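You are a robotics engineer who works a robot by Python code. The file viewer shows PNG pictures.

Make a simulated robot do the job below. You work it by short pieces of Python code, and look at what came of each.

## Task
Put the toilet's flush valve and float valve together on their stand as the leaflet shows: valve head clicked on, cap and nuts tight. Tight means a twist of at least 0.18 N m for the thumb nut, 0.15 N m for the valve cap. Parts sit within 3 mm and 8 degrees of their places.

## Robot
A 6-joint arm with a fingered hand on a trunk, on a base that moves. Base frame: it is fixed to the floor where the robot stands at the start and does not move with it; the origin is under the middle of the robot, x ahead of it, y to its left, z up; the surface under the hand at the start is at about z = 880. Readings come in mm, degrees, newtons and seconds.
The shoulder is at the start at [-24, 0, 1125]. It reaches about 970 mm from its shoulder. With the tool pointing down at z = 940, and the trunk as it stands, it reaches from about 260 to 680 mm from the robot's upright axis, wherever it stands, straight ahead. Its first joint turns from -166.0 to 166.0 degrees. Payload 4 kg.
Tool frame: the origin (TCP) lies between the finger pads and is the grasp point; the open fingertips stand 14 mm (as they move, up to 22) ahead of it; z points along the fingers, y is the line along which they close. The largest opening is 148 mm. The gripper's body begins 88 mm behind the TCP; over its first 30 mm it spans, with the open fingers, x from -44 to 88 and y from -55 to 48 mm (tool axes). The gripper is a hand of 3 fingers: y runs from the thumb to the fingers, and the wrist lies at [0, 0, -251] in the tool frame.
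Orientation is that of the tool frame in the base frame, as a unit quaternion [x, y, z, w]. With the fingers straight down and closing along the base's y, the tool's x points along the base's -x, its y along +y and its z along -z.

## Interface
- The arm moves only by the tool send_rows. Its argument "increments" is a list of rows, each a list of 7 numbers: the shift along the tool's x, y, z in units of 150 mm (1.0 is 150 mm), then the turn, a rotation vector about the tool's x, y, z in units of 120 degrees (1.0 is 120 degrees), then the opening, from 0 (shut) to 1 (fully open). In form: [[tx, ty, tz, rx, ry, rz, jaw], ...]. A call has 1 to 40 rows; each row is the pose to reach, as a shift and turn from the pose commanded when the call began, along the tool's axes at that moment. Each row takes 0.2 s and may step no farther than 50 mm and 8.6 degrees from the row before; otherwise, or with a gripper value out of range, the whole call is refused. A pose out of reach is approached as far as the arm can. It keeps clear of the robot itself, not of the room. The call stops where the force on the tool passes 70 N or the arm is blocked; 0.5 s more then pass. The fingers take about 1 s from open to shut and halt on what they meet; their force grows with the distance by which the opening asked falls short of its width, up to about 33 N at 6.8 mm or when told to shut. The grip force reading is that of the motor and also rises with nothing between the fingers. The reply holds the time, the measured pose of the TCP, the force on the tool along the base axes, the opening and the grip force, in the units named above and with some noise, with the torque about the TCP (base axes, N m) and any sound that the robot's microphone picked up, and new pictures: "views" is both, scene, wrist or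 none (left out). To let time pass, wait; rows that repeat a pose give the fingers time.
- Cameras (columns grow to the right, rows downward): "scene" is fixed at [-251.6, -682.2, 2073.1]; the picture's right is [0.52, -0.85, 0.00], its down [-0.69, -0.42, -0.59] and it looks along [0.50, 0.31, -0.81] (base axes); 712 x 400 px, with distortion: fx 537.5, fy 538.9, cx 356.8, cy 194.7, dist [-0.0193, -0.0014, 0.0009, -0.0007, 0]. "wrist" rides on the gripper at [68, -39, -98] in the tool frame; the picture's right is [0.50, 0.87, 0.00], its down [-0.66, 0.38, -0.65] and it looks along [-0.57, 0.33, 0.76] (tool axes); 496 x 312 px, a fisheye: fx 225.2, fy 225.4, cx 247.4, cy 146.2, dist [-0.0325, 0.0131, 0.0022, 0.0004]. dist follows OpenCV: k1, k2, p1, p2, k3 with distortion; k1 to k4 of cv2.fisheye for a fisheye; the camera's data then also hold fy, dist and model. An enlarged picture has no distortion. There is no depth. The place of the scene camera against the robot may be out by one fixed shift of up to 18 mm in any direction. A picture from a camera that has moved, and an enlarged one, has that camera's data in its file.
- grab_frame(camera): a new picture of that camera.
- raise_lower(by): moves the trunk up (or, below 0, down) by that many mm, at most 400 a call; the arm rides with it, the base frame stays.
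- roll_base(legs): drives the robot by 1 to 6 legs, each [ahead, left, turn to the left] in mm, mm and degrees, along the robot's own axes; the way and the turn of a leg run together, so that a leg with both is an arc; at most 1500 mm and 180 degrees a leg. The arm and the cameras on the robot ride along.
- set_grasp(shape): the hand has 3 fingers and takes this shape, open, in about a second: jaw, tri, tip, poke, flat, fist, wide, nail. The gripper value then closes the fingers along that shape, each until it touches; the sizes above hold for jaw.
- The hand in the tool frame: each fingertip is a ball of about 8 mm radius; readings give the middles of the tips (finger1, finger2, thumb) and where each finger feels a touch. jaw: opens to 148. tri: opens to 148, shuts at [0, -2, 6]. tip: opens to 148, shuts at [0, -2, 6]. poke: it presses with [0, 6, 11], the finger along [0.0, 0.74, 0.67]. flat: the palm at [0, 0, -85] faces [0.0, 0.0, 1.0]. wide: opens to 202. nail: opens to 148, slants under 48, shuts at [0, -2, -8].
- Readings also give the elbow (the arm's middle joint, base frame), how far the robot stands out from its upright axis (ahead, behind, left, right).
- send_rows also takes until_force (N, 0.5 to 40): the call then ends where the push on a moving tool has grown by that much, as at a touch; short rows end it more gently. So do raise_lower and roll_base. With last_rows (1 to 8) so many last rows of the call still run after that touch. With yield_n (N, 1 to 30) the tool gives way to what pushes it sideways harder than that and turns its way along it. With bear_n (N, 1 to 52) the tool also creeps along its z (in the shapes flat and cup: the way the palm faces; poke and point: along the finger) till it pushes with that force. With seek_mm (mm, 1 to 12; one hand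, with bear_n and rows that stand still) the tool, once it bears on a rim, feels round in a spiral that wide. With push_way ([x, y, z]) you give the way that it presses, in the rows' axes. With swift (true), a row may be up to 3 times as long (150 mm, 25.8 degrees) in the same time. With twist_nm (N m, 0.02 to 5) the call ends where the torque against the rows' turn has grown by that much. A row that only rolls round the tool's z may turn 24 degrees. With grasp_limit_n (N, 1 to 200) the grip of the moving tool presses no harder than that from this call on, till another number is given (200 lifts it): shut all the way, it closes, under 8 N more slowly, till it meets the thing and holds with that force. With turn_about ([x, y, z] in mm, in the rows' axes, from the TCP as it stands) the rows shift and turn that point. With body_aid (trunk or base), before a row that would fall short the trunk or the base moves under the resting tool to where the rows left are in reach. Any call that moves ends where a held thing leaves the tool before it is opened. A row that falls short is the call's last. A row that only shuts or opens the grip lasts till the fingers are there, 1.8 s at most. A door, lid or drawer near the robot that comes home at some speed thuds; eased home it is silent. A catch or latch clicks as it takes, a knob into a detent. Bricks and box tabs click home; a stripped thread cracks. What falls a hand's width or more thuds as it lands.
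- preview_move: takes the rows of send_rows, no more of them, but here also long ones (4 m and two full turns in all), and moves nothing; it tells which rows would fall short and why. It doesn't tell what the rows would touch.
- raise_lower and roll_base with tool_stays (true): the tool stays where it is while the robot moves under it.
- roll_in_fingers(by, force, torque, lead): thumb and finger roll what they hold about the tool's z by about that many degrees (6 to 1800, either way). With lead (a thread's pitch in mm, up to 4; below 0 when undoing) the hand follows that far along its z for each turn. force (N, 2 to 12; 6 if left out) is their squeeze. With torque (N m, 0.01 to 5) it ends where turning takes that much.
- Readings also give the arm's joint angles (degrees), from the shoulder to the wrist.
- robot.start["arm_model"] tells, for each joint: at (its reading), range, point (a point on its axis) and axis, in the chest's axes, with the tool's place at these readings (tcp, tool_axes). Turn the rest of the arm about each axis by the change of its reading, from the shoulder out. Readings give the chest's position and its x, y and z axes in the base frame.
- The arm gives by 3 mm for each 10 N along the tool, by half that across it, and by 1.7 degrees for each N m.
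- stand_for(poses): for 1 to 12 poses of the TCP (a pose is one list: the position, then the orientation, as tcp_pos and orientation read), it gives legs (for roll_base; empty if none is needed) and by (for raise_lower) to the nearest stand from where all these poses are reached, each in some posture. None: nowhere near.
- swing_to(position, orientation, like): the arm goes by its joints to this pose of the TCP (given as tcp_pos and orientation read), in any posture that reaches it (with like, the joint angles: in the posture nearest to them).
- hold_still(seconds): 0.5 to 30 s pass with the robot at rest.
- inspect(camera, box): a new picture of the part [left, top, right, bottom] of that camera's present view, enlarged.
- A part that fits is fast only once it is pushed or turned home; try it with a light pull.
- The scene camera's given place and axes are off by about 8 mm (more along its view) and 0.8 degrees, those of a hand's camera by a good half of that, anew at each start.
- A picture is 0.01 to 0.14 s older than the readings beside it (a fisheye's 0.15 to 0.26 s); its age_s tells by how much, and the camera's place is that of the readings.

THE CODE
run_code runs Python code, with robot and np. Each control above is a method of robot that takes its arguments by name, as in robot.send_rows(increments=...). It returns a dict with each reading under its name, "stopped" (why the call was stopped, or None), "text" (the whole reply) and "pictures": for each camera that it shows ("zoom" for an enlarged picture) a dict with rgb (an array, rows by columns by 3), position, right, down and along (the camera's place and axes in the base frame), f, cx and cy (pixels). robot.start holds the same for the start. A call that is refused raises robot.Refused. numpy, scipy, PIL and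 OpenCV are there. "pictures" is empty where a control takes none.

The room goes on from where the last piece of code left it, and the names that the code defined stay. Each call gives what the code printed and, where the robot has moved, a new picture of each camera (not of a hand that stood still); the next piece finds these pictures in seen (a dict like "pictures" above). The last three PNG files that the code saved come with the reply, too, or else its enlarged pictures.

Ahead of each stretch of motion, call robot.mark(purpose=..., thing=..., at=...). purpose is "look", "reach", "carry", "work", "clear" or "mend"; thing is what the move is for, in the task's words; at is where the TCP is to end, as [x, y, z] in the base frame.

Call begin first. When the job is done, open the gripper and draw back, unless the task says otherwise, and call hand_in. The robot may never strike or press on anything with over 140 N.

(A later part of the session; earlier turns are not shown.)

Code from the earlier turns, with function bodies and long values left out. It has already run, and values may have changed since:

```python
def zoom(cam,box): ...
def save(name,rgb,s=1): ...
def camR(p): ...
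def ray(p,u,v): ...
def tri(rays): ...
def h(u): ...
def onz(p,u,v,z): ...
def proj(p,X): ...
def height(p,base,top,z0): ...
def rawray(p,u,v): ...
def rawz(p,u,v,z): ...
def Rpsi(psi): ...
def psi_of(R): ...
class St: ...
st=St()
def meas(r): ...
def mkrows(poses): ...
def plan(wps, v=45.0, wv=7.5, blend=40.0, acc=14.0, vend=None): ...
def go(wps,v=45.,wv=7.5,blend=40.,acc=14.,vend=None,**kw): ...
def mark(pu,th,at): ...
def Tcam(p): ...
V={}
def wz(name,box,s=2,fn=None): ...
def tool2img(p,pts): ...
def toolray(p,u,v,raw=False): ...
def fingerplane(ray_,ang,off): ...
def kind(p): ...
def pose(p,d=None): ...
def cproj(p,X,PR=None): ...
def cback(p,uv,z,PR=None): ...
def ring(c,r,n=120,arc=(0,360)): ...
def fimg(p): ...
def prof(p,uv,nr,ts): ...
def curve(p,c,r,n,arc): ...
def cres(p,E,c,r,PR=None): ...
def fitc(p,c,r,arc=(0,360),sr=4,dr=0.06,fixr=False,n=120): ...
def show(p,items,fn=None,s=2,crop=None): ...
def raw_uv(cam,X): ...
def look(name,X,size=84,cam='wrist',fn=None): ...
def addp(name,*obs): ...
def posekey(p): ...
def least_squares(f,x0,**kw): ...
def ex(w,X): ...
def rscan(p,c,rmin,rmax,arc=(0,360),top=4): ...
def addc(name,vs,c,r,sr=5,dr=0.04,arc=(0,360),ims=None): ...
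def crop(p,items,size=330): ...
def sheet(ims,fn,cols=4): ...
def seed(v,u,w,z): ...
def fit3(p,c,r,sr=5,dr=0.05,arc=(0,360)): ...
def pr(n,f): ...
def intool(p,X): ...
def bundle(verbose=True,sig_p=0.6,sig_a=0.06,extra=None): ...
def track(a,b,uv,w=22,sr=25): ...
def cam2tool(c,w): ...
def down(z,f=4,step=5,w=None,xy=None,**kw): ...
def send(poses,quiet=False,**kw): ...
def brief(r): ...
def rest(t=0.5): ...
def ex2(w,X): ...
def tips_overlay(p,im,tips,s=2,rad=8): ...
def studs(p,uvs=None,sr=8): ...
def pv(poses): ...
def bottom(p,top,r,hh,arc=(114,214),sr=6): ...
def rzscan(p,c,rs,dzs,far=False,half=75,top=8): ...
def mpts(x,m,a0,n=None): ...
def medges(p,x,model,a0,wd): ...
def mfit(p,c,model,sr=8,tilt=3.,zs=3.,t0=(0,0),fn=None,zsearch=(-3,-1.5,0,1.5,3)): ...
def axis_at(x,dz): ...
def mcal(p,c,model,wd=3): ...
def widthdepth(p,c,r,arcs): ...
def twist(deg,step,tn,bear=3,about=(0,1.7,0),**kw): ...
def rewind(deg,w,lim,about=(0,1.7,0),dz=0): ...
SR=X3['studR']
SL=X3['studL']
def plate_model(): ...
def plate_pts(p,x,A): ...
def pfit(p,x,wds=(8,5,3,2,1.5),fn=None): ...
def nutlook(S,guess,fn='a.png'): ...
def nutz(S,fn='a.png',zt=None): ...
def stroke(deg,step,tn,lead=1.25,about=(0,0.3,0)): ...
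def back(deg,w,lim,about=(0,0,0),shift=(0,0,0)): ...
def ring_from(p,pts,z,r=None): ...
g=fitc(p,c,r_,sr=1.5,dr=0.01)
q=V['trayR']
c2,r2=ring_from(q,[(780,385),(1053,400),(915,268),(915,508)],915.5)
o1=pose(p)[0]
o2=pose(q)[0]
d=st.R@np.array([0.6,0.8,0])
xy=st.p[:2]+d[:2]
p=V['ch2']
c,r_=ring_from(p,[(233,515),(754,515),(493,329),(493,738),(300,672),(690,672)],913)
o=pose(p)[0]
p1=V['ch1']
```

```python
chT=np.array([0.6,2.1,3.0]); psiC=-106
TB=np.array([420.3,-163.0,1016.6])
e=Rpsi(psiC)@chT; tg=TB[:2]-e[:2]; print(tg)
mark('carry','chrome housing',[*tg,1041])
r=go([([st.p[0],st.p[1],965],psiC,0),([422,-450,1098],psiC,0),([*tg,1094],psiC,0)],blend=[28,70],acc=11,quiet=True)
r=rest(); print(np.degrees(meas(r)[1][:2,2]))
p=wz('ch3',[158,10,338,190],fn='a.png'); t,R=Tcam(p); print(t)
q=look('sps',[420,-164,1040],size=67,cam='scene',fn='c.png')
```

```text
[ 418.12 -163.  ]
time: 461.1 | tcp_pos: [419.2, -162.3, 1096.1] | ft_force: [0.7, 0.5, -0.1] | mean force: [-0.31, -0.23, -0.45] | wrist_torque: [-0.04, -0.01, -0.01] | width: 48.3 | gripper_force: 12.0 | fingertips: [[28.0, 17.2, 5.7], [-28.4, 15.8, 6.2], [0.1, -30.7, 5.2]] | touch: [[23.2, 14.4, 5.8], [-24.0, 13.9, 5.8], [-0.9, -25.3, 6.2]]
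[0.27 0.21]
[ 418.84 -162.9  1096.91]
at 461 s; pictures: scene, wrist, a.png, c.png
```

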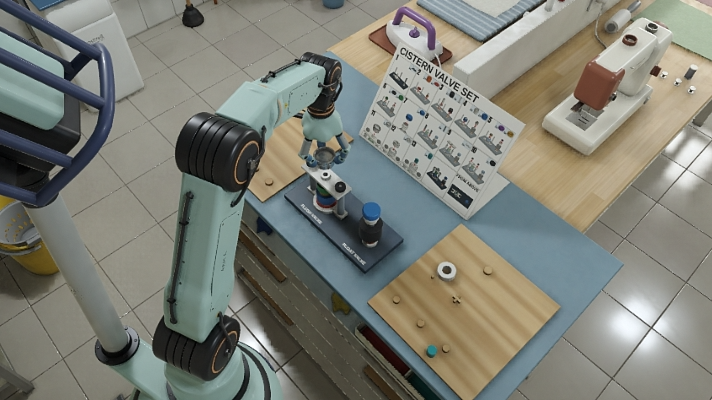

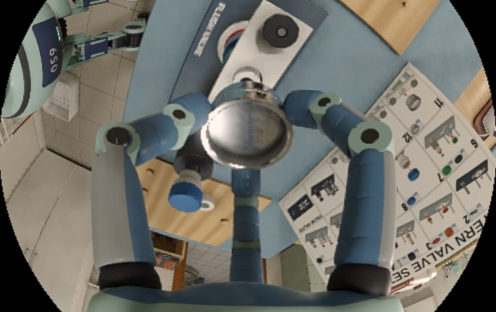

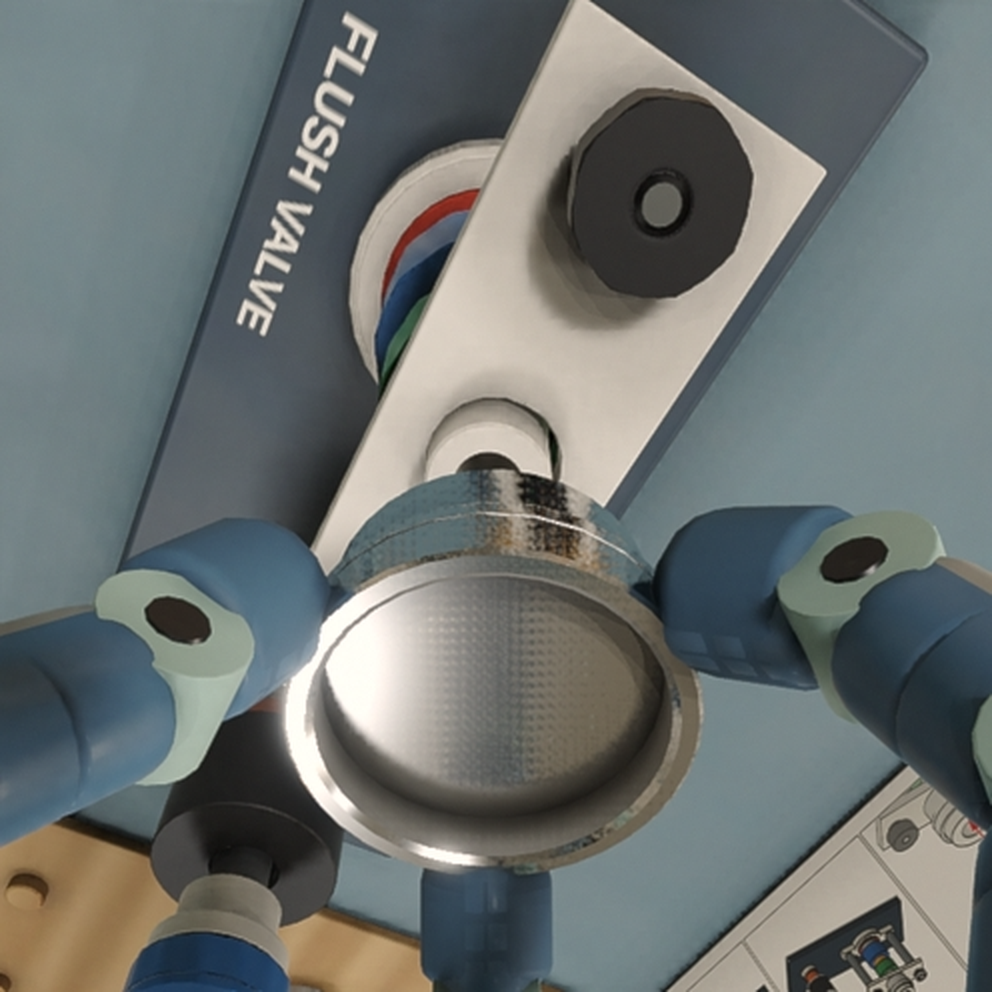

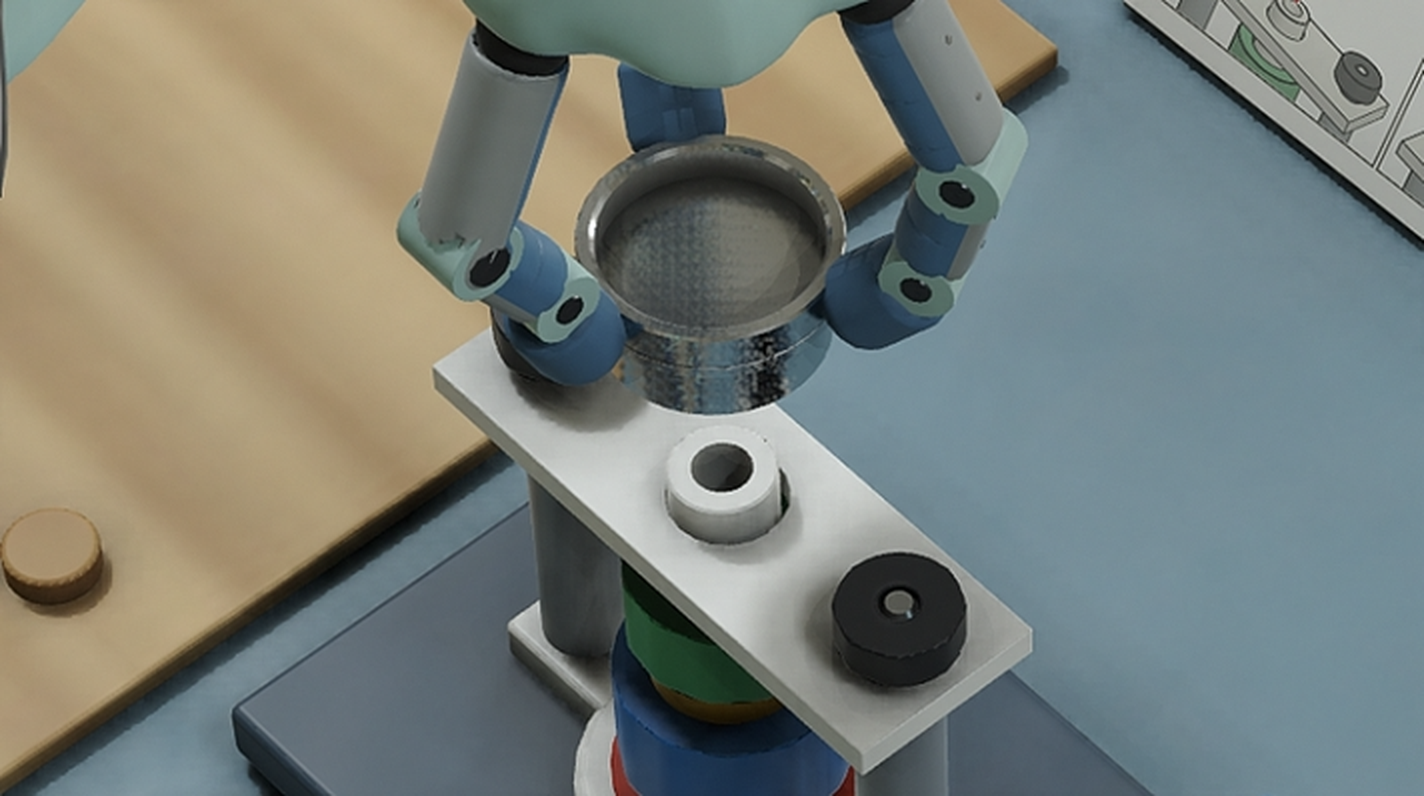

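```python
p=V['ch3']; t,R=Tcam(p); o=pose(p)[0]
c,r_=ring_from(p,[(285,700),(703,700),(495,553),(495,872)],t[2]-3); c=o+(c-o)*27.3/r_; print('rim',c,r_,intool(p,c))
s=fitc(p,SL,2.95,sr=10,dr=0.03); pr('studL',s)
a0=210+psiC
b=fitc(p,TB,6.68,sr=5,dr=0,fixr=True,arc=(a0-35,a0+35)); pr('bore',b)
g=fitc(p,TB-[0,0,0.7],11.95,sr=4,dr=0,fixr=True,arc=(a0-70,a0+70)); pr('tube',g)
for rr,hh in ((24,28),(24.5,30),(25,30),(24,30)):
    f=fitc(p,c-[0,0,hh],rr,sr=4,dr=0,fixr=True,arc=(a0-45,a0+45)); pr('bottom %g %g'%(rr,hh),f)
show(p,[s,b,g,f,(c,27.3)],'a.png')
q=V['sps']
for z_ in (1092,1093,1094):
    c2,r2=ring_from(q,[(575,235),(846,235),(712,135),(712,341)],z_); print(c2,r2)
b2=fitc(q,TB,6.68,sr=4,dr=0,fixr=True); pr('bore scene',b2)
f2=fitc(q,[*c2[:2],1063.5],24,sr=6,dr=0.05,arc=(165,275)); pr('bottom scene',f2)
save('c.png',crop(q,[(c2-[0,0,35],30),(c2,r2),b2,f2],800))
```

```text
rim [ 421.53 -164.72 1091.92] 26.776352123572668 [-1.01  3.09  4.98]
studL [ 435.51 -111.33 1023.42] r 3.09 n 120 rms 0.16
bore [ 420.61 -165.17 1016.6 ] r 6.68 n 120 rms 0.20
tube [ 421.22 -160.53 1015.9 ] r 11.95 n 83 rms 0.32
bottom 24 28 [ 421.16 -164.33 1063.92] r 24.00 n 111 rms 0.37
bottom 24.5 30 [ 421.52 -165.69 1061.92] r 24.50 n 113 rms 0.35
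bottom 25 30 [ 421.64 -166.21 1061.92] r 25.00 n 115 rms 0.29
bottom 24 30 [ 421.25 -165.24 1061.92] r 24.00 n 98 rms 0.34
[ 419.81 -163.93 1092.  ] 27.230120058270924
[ 419.12 -164.45 1093.  ] 27.202251521114775
[ 418.42 -164.96 1094.  ] 27.174382983958594
bore scene [ 420.4  -162.79 1016.6 ] r 6.68 n 120 rms 0.37
bottom scene [ 420.98 -162.89 1063.5 ] r 24.33 n 117 rms 0.23
at 461 s; pictures: a.png, c.png
```

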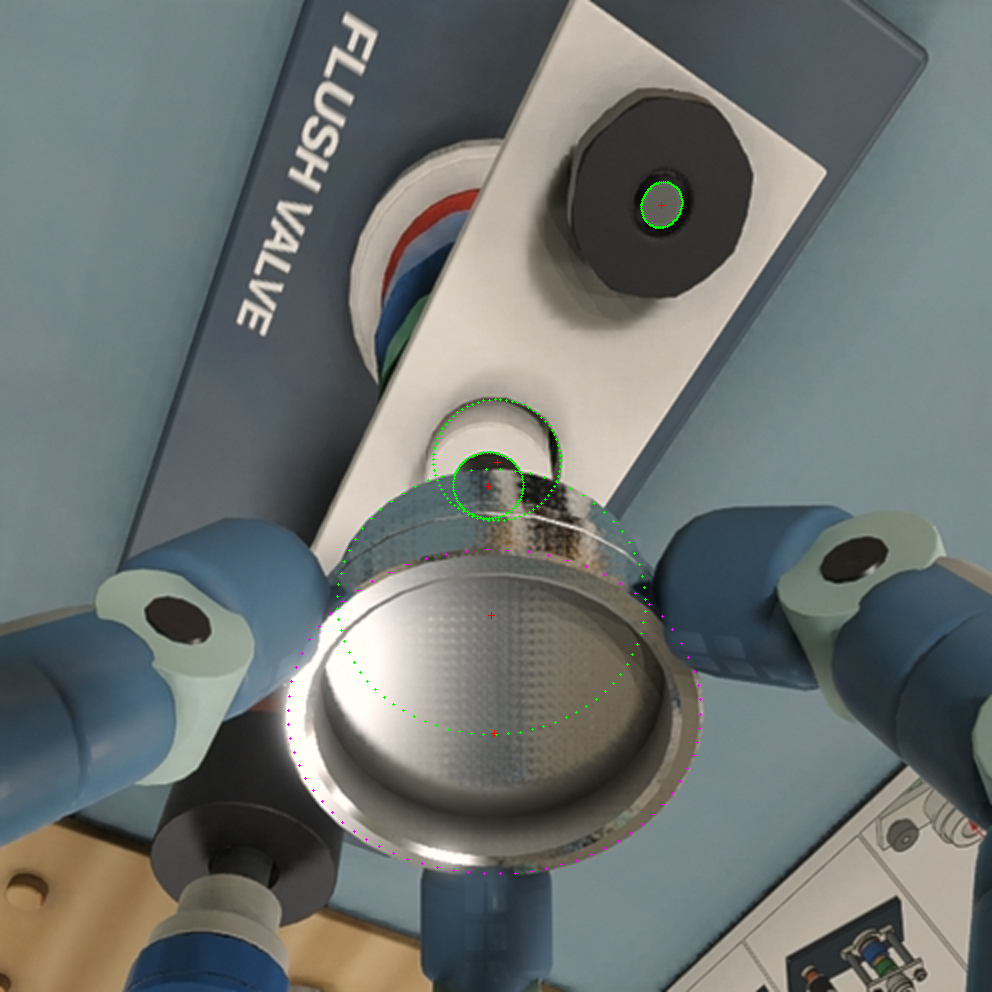

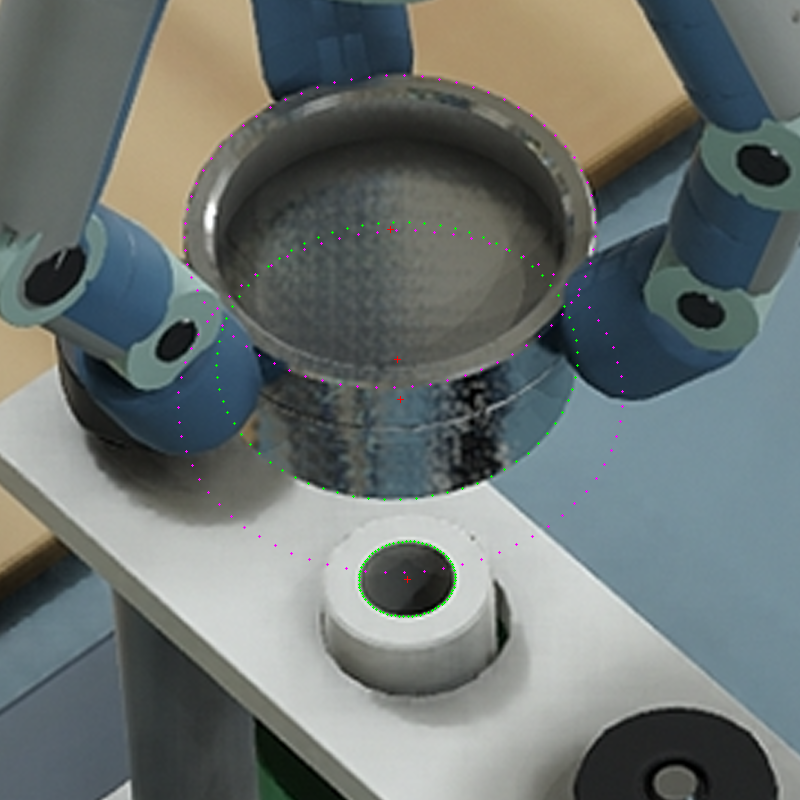

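```python
xy=st.p[:2]+[-0.8,0]
r=go([([*xy,1053],psiC,0)],v=16,acc=8,quiet=True)
r=down(1032,f=4,step=3); print(st.p)
p=wz('ch4',[158,10,338,190],fn='a.png'); t,R=Tcam(p); print(t)
q=look('sps',[420,-164,1020],size=67,cam='scene',fn='c.png')
```

```text
time: 464.2 | tcp_pos: [417.4, -162.2, 1037.6] | ft_force: [0.1, -0.4, 1.6] | wrist_torque: [-0.01, 0.01, 0.01] | width: 48.4 | gripper_force: 11.7 | fingertips: [[28.4, 16.3, 5.5], [-29.2, 16.5, 6.3], [0.1, -30.7, 5.2]] | touch: [[22.9, 14.7, 6.3], [-24.8, 14.2, 5.9], [-0.7, -24.9, 6.8]] | stopped in row 7: the force on the tool changed by as much as was asked; the commanded pose now lies on the row's line, as far along as the tool got
[ 417.32 -163.   1037.6 ]
[ 417.14 -163.34 1038.93]
at 464 s; pictures: scene, wrist, a.png, c.png
```

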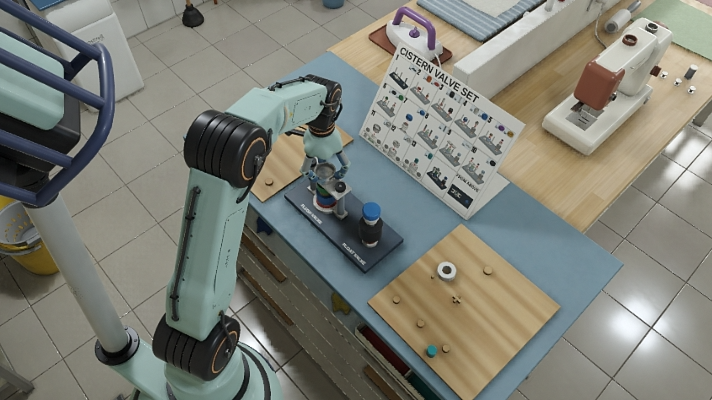

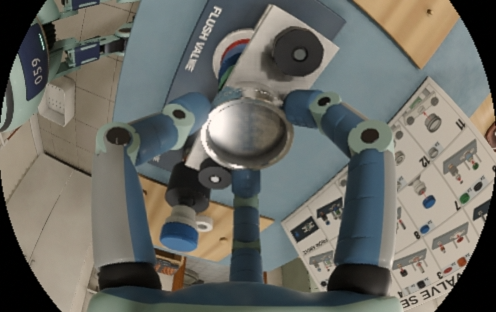

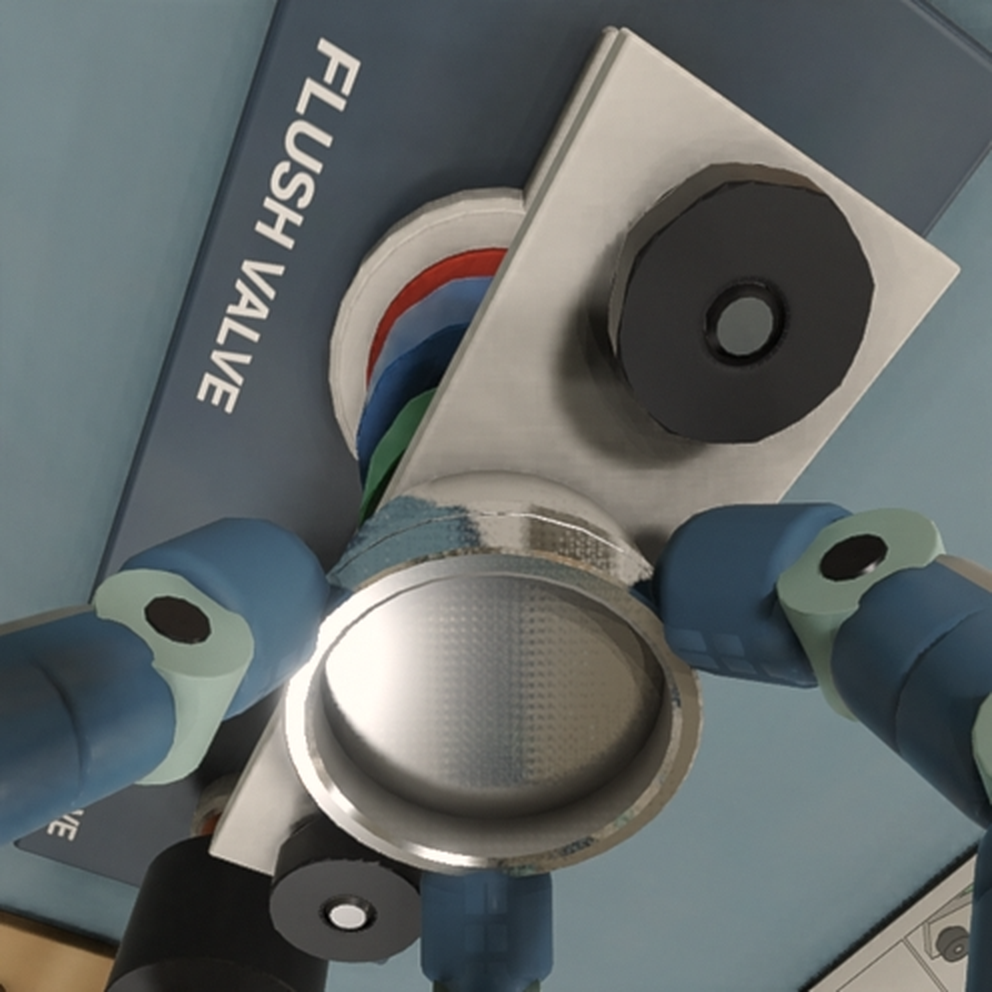

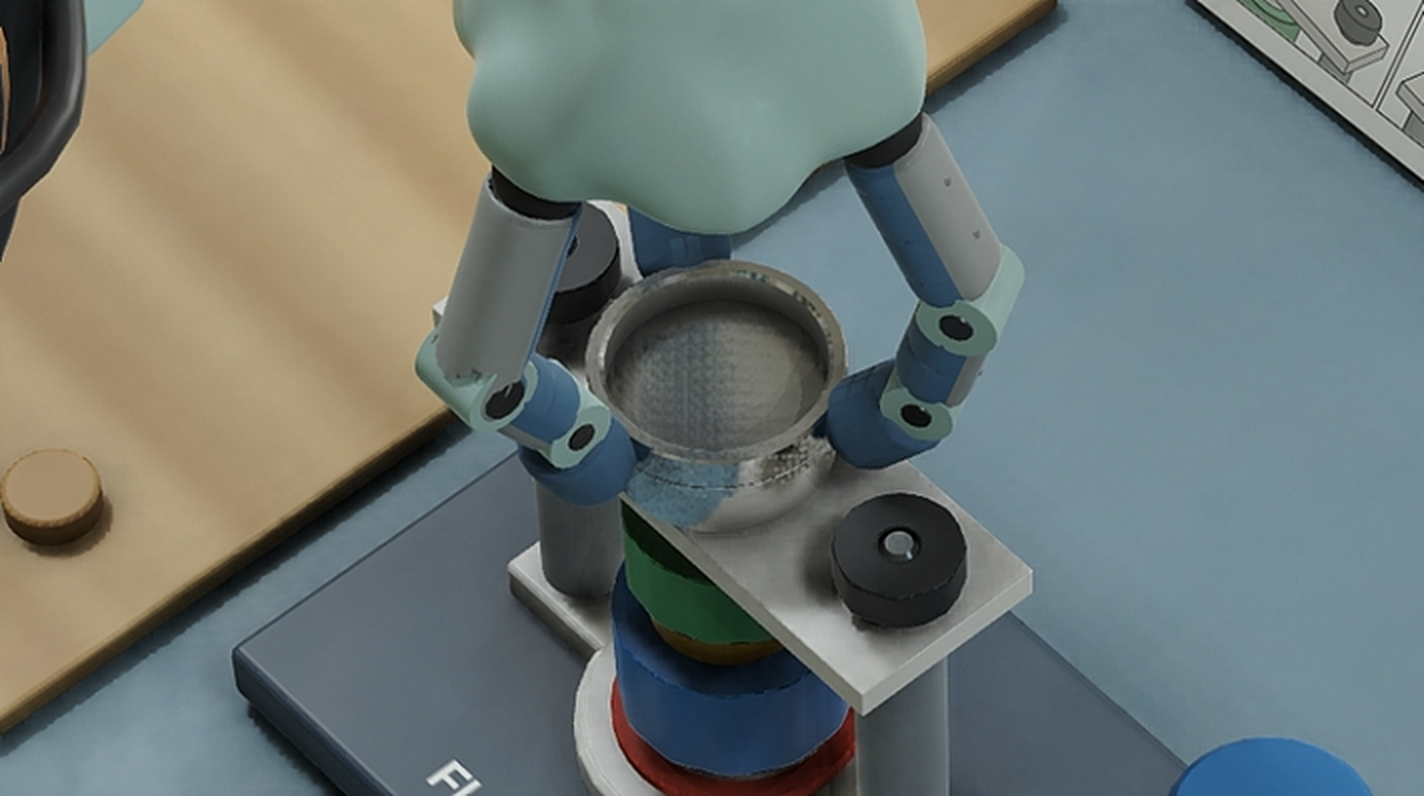

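```python
q=V['sps']
for z_ in (1034.5,1035.5,1036.5):
    print(ring_from(q,[(586,360),(847,360),(717,260),(717,461)],z_))
p=V['ch4']; t,R=Tcam(p); o=pose(p)[0]
c,r_=ring_from(p,[(285,700),(703,700),(495,553),(495,873)],t[2]-3); print('rim',c,r_,intool(p,c)); c5=o+(c-o)*27.3/r_; print(c5)
s=fitc(p,SL+[0,0,.3],2.95,sr=10,dr=0.03); s2=fitc(p,SR+[0,0,.3],2.95,sr=8,dr=0.03); pr('L',s); pr('R',s2); print((s['c']+s2['c'])/2,np.linalg.norm(s['c']-s2['c']))
```

```text
(array([ 419.05, -163.26, 1034.5 ]), np.float64(27.03753212109068))
(array([ 418.4 , -163.74, 1035.5 ]), np.float64(27.01139859552642))
(array([ 417.74, -164.23, 1036.5 ]), np.float64(26.985265069962402))
rim [ 419.49 -163.7  1035.93] 26.83049771251663 [0.29 2.35 3.  ]
[ 419.82 -165.09 1034.15]
L [ 435.24 -111.39 1023.72] r 3.05 n 120 rms 0.21
R [ 406.46 -218.52 1023.79] r 3.16 n 120 rms 0.16
[ 420.85 -164.96 1023.75] 110.92963694996902
at 464 s; pictures: none, as the robot has not moved
```

```python
q=V['trayR']; print('peg',cback(q,[h(389),h(380)],893)[0]); WR=np.array([403.4,-527.3,904.])
f=fitc(q,WR,22.5,sr=5,dr=0.03); pr('wr',f); g=fitc(q,f['c'],11.3,sr=2,dr=0.08); pr('hole',g)
mark('clear','chrome housing',[418,-163.2,1085])
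p1=st.p+[0.8,-0.15,0]
send([(p1,st.R,0),(p1,st.R,62)],quiet=True); CH_cmd=p1.copy()
mark('reach','white ring',[WR[0],WR[1],907])
r=go([([p1[0],p1[1],1088],psiC,62),([412,-400,1082],psiC,62),([WR[0]-1,WR[1],985],psiC,62),([WR[0]-1,WR[1],936],psiC,62)],blend=[18,45,25])
r=rest()
p=look('wr1',WR,size=120); t,R=Tcam(p); print(t)
f=fitc(p,WR,22.5,sr=14,dr=0.04); pr('out',f); g=fitc(p,f['c'],11.4,sr=3,dr=0.06); pr('hole',g); print(intool(p,f['c']),intool(p,g['c'])); print(rscan(p,f['c'],9,25,top=6))
print('near',rzscan(p,f['c'],np.arange(22,23.3,0.1),np.arange(5,24,0.25),half=45,top=3))
show(p,[f,g],'a.png')
q=look('fin1',[420,-164,1020],size=67,cam='scene',fn='c.png')
```

```text
peg [ 376.04 -503.69  893.  ]
wr [ 403.7  -527.25  904.  ] r 22.80 n 113 rms 0.26
hole [ 403.61 -527.29  904.  ] r 11.66 n 120 rms 0.19
time: 468.5 | tcp_pos: [402.0, -525.3, 938.8] | ft_force: [-0.4, -0.5, 0.1] | wrist_torque: [-0.02, 0.01, -0.01] | width: 62.5 | gripper_force: 0.1 | fingertips: [[34.4, 20.2, 5.6], [-33.5, 19.8, 6.5], [0.1, -38.6, 6.3]]
time: 469.0 | tcp_pos: [402.0, -525.2, 939.1] | ft_force: [0.6, 0.5, 0.1] | mean force: [-0.32, -0.04, 0.24] | wrist_torque: [0.01, -0.01, 0.0] | width: 62.5 | gripper_force: 0.0 | fingertips: [[34.4, 20.2, 5.6], [-33.5, 19.8, 6.5], [0.1, -38.6, 6.3]]
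[ 403.08 -526.39  938.84]
out [ 406.04 -528.11  904.  ] r 22.95 n 115 rms 0.22
hole [ 406.01 -527.99  904.  ] r 11.75 n 120 rms 0.20
[-0.89  3.26 34.85] [-0.78  3.2  34.85]
[(11.7, 24.7), (12.5, 4.7), (12.85, 4.2), (22.95, 22.8), (24.25, 2.6), (24.65, 2.8)]
near [(16.8, 22.8, 11.9), (18.5, 22.2, 12.0), (23.0, 23.3, 4.8)]
at 469 s; pictures: scene, wrist, a.png, c.png
```

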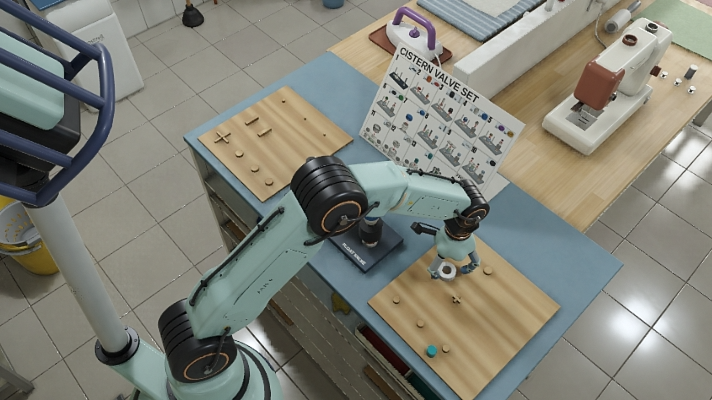

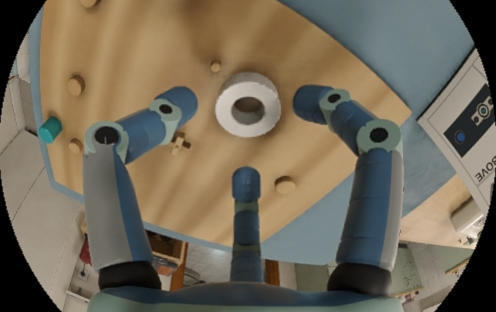

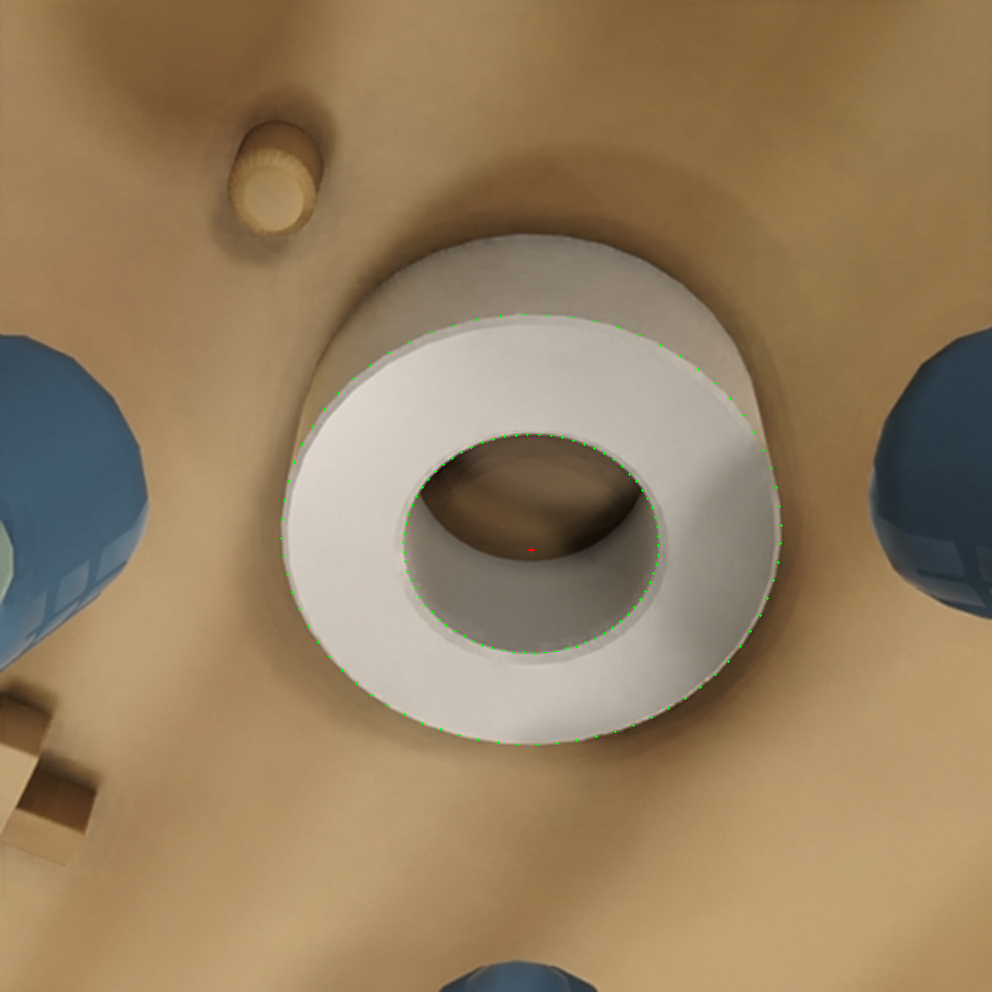

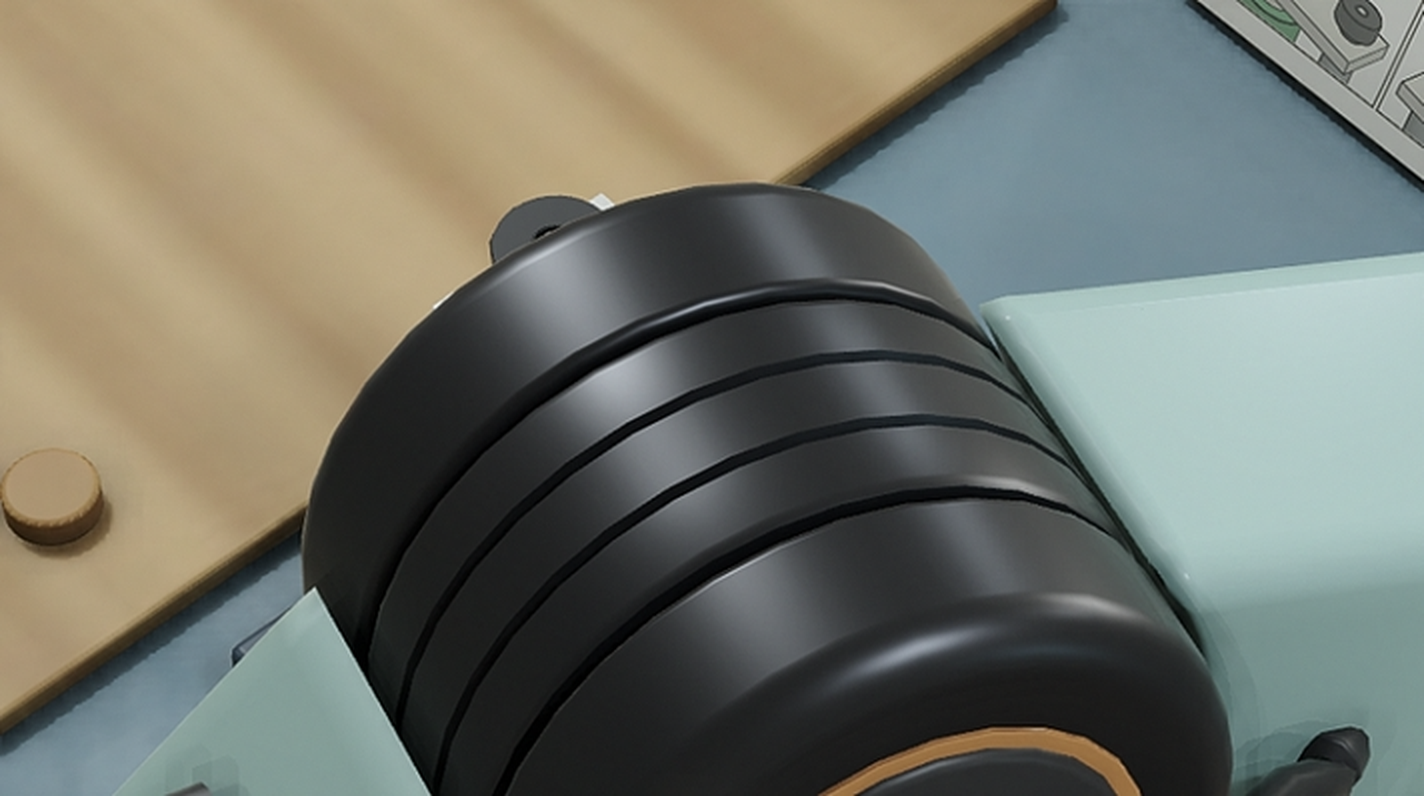

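```python
d=st.R@np.array([-1.4,1.1,0]); xy=st.p[:2]+d[:2]
r=go([([*xy,905.7],-98,57)],v=13,acc=7)
r=send([(st.p,st.R,0)],grasp_limit_n=8)
r=rest()
p=wz('wr2',[178,60,318,200]); t,R=Tcam(p); print(t)
f=fit3(p,t+R@[1,2,4],22.8,sr=12,dr=0.03); pr('out',f); g=fit3(p,f['c'],11.66,sr=3,dr=0.03); pr('hole',g); print(intool(p,f['c']),intool(p,g['c']))
show(p,[f,g],'a.png')
```

```text
time: 470.2 | tcp_pos: [401.5, -526.5, 906.5] | ft_force: [0.8, -0.2, -1.0] | wrist_torque: [0.01, -0.04, 0.0] | width: 55.7 | gripper_force: 0.0 | fingertips: [[30.4, 18.2, 6.0], [-31.9, 18.8, 6.4], [0.1, -35.9, 6.0]]
time: 471.6 | tcp_pos: [401.4, -526.5, 906.6] | ft_force: [0.1, -1.0, -0.6] | mean force: [-0.17, -0.18, 0.11] | wrist_torque: [-0.01, 0.01, 0.0] | width: 39.4 | gripper_force: 8.5 | fingertips: [[26.0, 15.5, 6.1], [-23.7, 12.8, 5.4], [0.0, -25.7, 6.4]] | touch: [[20.9, 12.4, 5.9], [-19.3, 12.4, 5.9], [1.4, -21.1, 6.5]]
time: 472.1 | tcp_pos: [401.4, -526.5, 906.7] | ft_force: [-0.4, 0.3, -0.3] | mean force: [0.07, 0.09, 0.14] | wrist_torque: [-0.04, 0.02, -0.06] | width: 39.3 | gripper_force: 7.7 | fingertips: [[26.0, 15.5, 6.1], [-23.5, 14.1, 6.7], [0.0, -25.7, 6.4]] | touch: [[21.9, 12.3, 5.9], [-19.3, 12.0, 6.0], [0.9, -21.3, 6.4]]
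[ 402.77 -529.21  907.4 ]
out [ 405.38 -527.04  905.39] r 22.80 n 106 rms 0.39
hole [ 405.28 -526.79  905.49] r 11.66 n 116 rms 0.32
[2.51 2.28 2.01] [2.74 2.14 1.91]
at 472 s; pictures: scene, wrist, a.png
```

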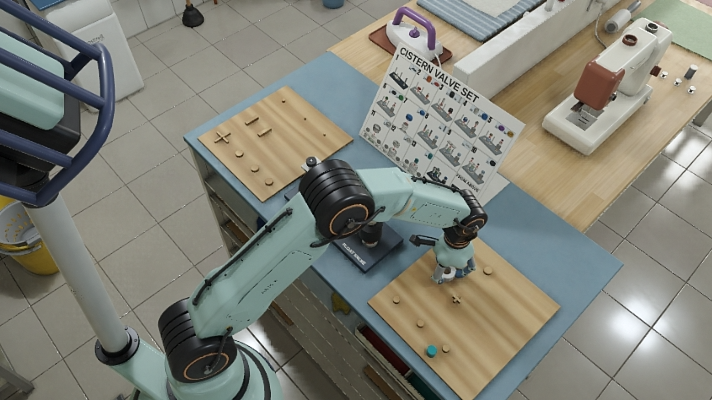

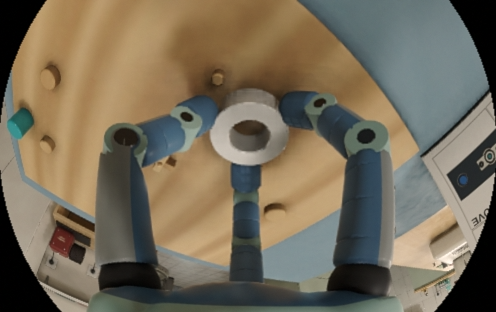

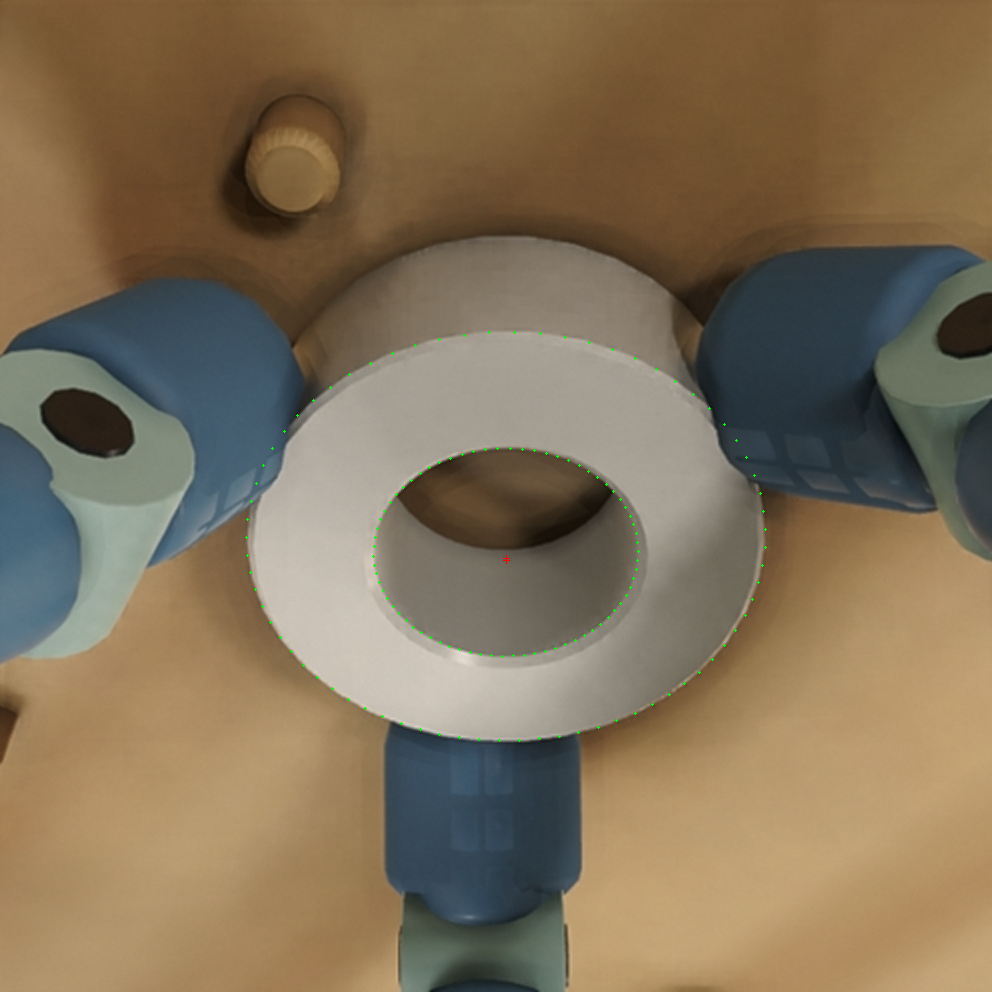

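```python
wrT=np.array([2.0,2.5,2.8]); psiW=-98
CHc=np.array([420.2,-163.4,1034.5])
e=Rpsi(psiW)@wrT; tg=CHc[:2]-e[:2]; print(tg,CH_cmd)
mark('carry','white ring',[*tg,1052])
r=go([([st.p[0],st.p[1],955],psiW,0),([409,-425,1088],psiW,0),([tg[0],tg[1]-60,1086],psiW,0),([*tg,1078],psiW,0)],blend=[25,60,25],acc=11,quiet=True)
r=rest()
p=wz('wr3',[168,30,328,190],fn='b.png'); t,R=Tcam(p); print(t)
f=fit3(p,t+R@wrT,22.8,sr=8,dr=0.03); pr('out',f); g=fit3(p,f['c'],11.66,sr=3,dr=0.03); pr('hole',g); print(intool(p,f['c']),intool(p,g['c']))
a0=210+psiW
fb=fitc(p,f['c']-[0,0,17],22.8,sr=4,dr=0,fixr=True,arc=(a0-45,a0+45)); pr('bottom',fb)
show(p,[f,g,fb,(CHc,27.3),(CHc,23.4)],'a.png')
q=look('sps',[420,-164,1045],size=67,cam='scene'); save('c.png',crop(q,[([420,-164,1045],36)],800))
```

```text
[ 417.45 -165.03] [ 418.12 -163.15 1037.6 ]
time: 475.9 | tcp_pos: [417.0, -164.1, 1079.3] | ft_force: [-0.5, -0.4, 0.1] | mean force: [-0.16, 0.3, -0.22] | wrist_torque: [-0.02, 0.0, 0.01] | width: 38.9 | gripper_force: 7.8 | fingertips: [[26.8, 16.5, 6.2], [-23.5, 14.1, 6.7], [0.0, -25.7, 6.4]] | touch: [[20.7, 13.0, 5.9], [-18.8, 11.3, 6.5], [0.7, -20.4, 5.7]]
[ 417.54 -164.42 1078.11]
out [ 420.85 -163.24 1075.04] r 22.80 n 89 rms 0.38
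hole [ 420.81 -162.56 1075.67] r 11.66 n 120 rms 0.19
[1.62 3.11 3.07] [2.29 2.97 2.45]
bottom [ 421.04 -163.04 1058.04] r 22.80 n 118 rms 0.23
at 476 s; pictures: scene, wrist, b.png, a.png, c.png
```

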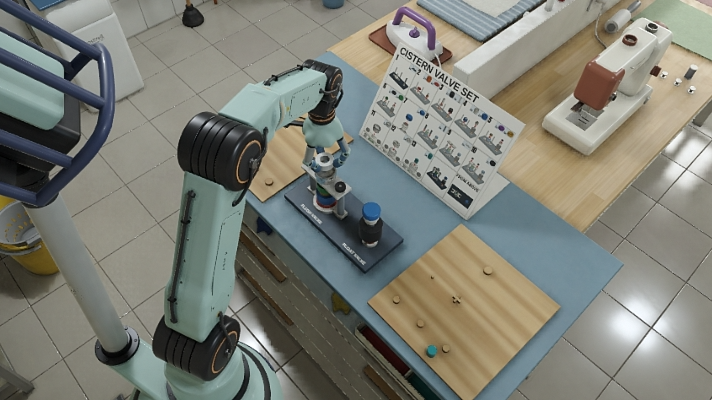

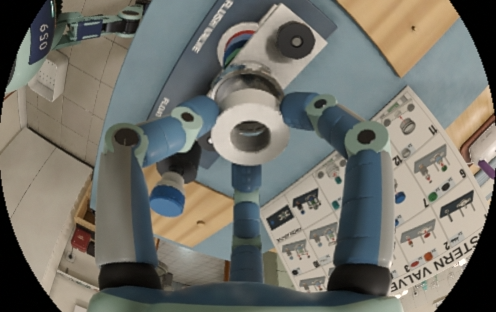

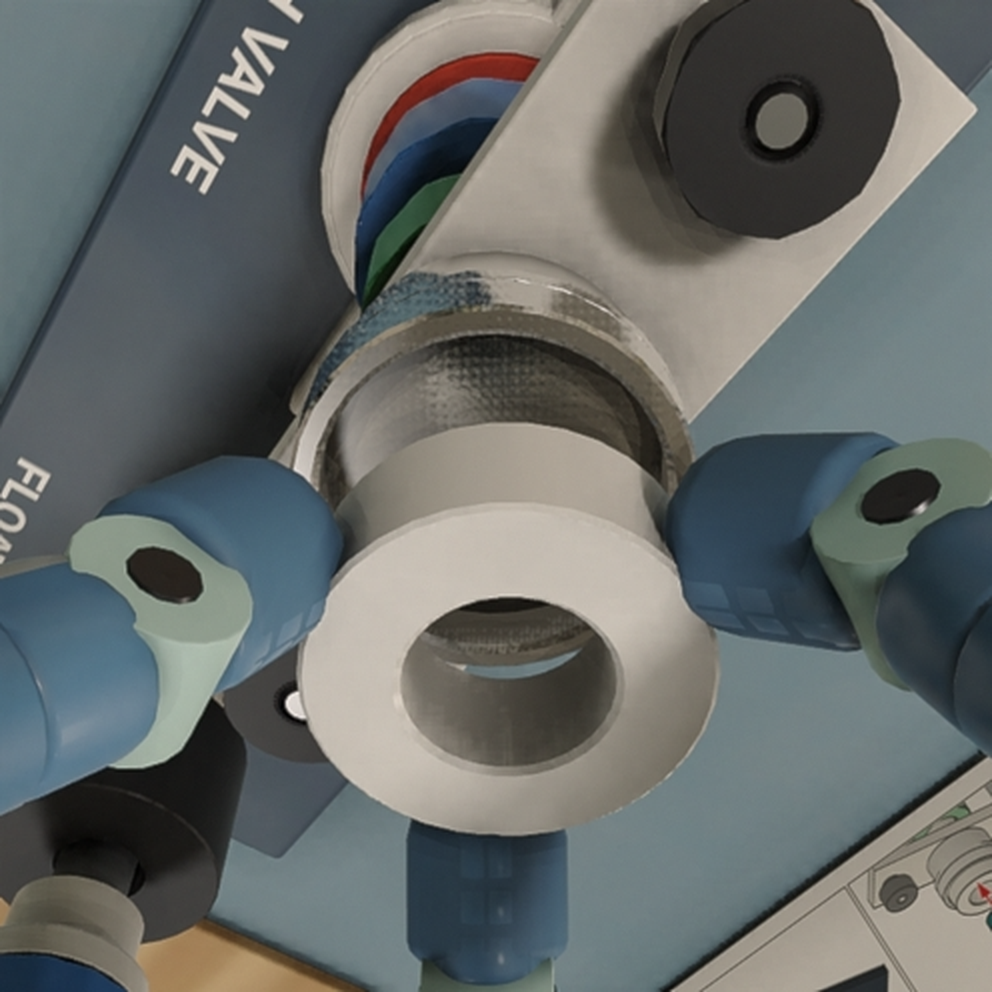

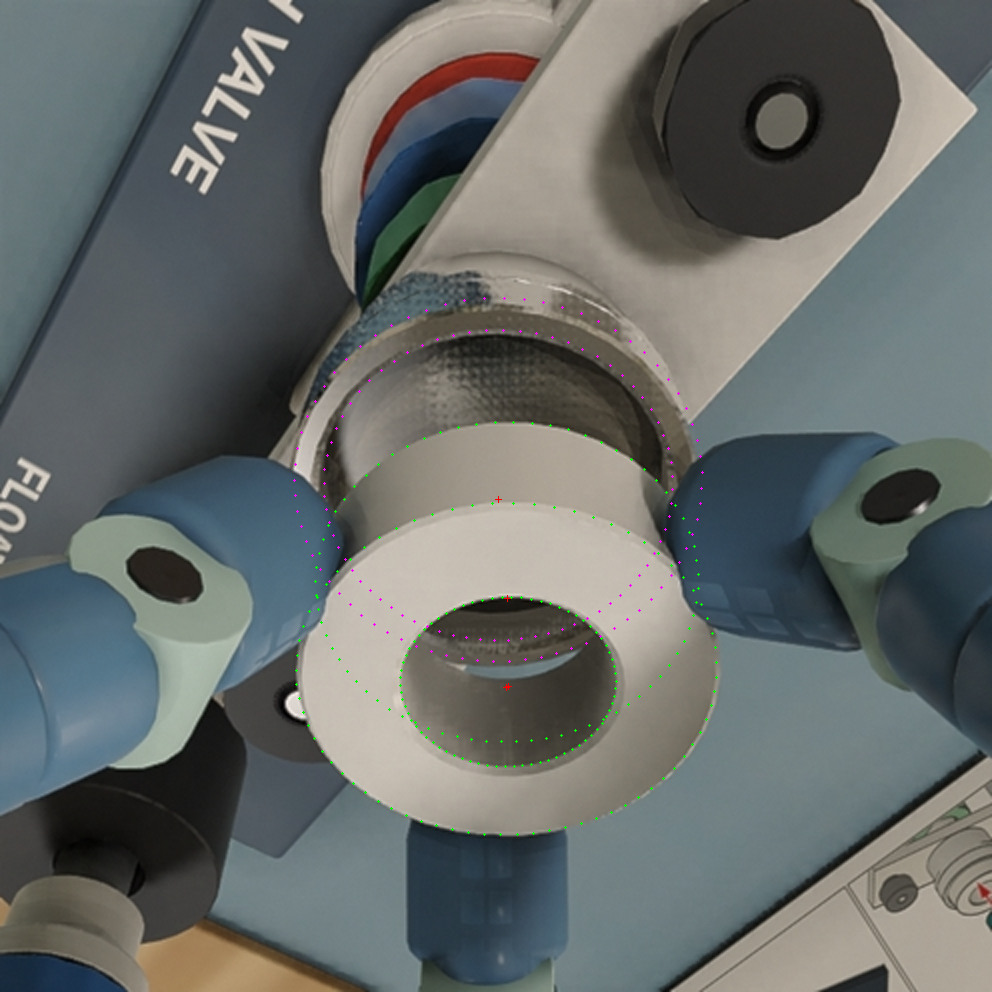

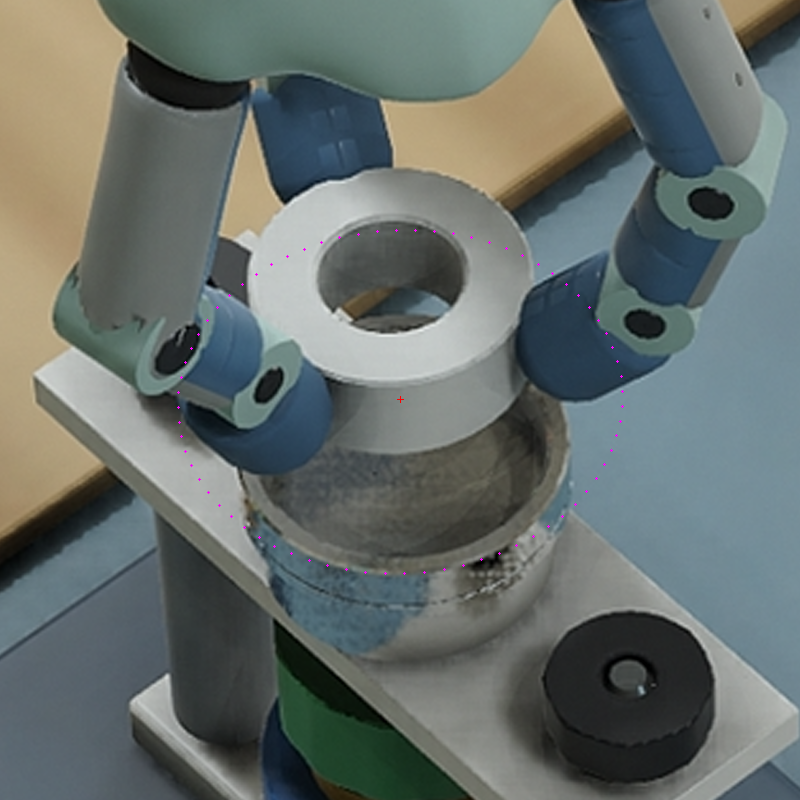

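```python
q=V['sps']; fs=fitc(q,[421,-163,1075],22.8,sr=6,dr=0,fixr=True); pr('ring scene',fs)
cs=fitc(q,CHc,27.2,sr=4,dr=0,fixr=True,arc=(150,320)); pr('chrome scene',cs)
cw=fitc(p,CHc-[0,0,0.7],23.35,sr=4,dr=0,fixr=True,arc=(a0-65,a0+65)); pr('chrome wrist',cw)
lw=np.array([np.cos(np.radians(a0-90)),np.sin(np.radians(a0-90))]); o2=pose(q)[0]; v=CHc[:2]-o2[:2]; v/=np.linalg.norm(v); ls=np.array([v[1],-v[0]])
d=np.linalg.solve(np.array([lw,ls]),[(cw['c']-fb['c'])[:2]@lw,(cs['c']-fs['c'])[:2]@ls]); print('d',d,(cw['c']-fb['c'])[:2])
d=(d+np.array([-0.9,-1.4]))/2 if np.linalg.norm(d-[-0.9,-1.4])<1.2 else np.array([-0.9,-1.4])
xy=st.p[:2]+d
r=go([([*xy,1058],psiW,0)],v=10,acc=7,quiet=True); r=rest()
p=wz('wr4',[168,30,328,190]); t,R=Tcam(p); print(t)
f=fitc(p,t+R@[1.8,3.05,2.9],22.8,sr=4,dr=0,fixr=True); fb=fitc(p,f['c']-[0,0,17],22.8,sr=3,dr=0,fixr=True,arc=(a0-45,a0+45)); pr('top',f); pr('bottom',fb)
show(p,[f,fb,(np.r_[fb['c'][:2],1034.5],27.3),(np.r_[fb['c'][:2],1034.5],23.4)],'a.png')
q=look('sps',[420,-164,1040],size=67,cam='scene'); fs=fitc(q,[420,-164,f['c'][2]],22.8,sr=6,dr=0,fixr=True); pr('ring scene',fs); print('scene lateral',(cs['c']-fs['c'])[:2]@ls,(cs['c']-fs['c'])[:2])
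save('c.png',crop(q,[([420,-164,1040],30),fs,cs],800))
```

```text
ring scene [ 420.24 -163.25 1075.  ] r 22.80 n 76 rms 0.31
chrome scene [ 419.07 -164.38 1034.5 ] r 27.20 n 87 rms 0.36
chrome wrist [ 419.91 -164.3  1033.8 ] r 23.35 n 109 rms 0.34
d [-1.19 -1.14] [-1.14 -1.26]
time: 477.3 | tcp_pos: [416.3, -164.9, 1058.8] | ft_force: [-0.1, -0.3, -0.4] | mean force: [-0.15, -0.01, -0.09] | wrist_torque: [0.0, -0.01, -0.02] | width: 38.9 | gripper_force: 7.9 | fingertips: [[26.8, 16.5, 6.2], [-23.5, 14.1, 6.7], [0.0, -25.7, 6.4]] | touch: [[21.6, 13.8, 6.1], [-18.7, 12.5, 5.8], [0.9, -19.6, 6.4]]
[ 415.44 -164.97 1058.79]
top [ 418.71 -163.68 1055.9 ] r 22.80 n 86 rms 0.40
bottom [ 418.88 -163.53 1038.9 ] r 22.80 n 119 rms 0.20
ring scene [ 418.05 -164.4  1055.9 ] r 22.80 n 82 rms 0.33
scene lateral 0.5933940618464857 [1.02 0.02]
at 477 s; pictures: scene, wrist, a.png, c.png
```

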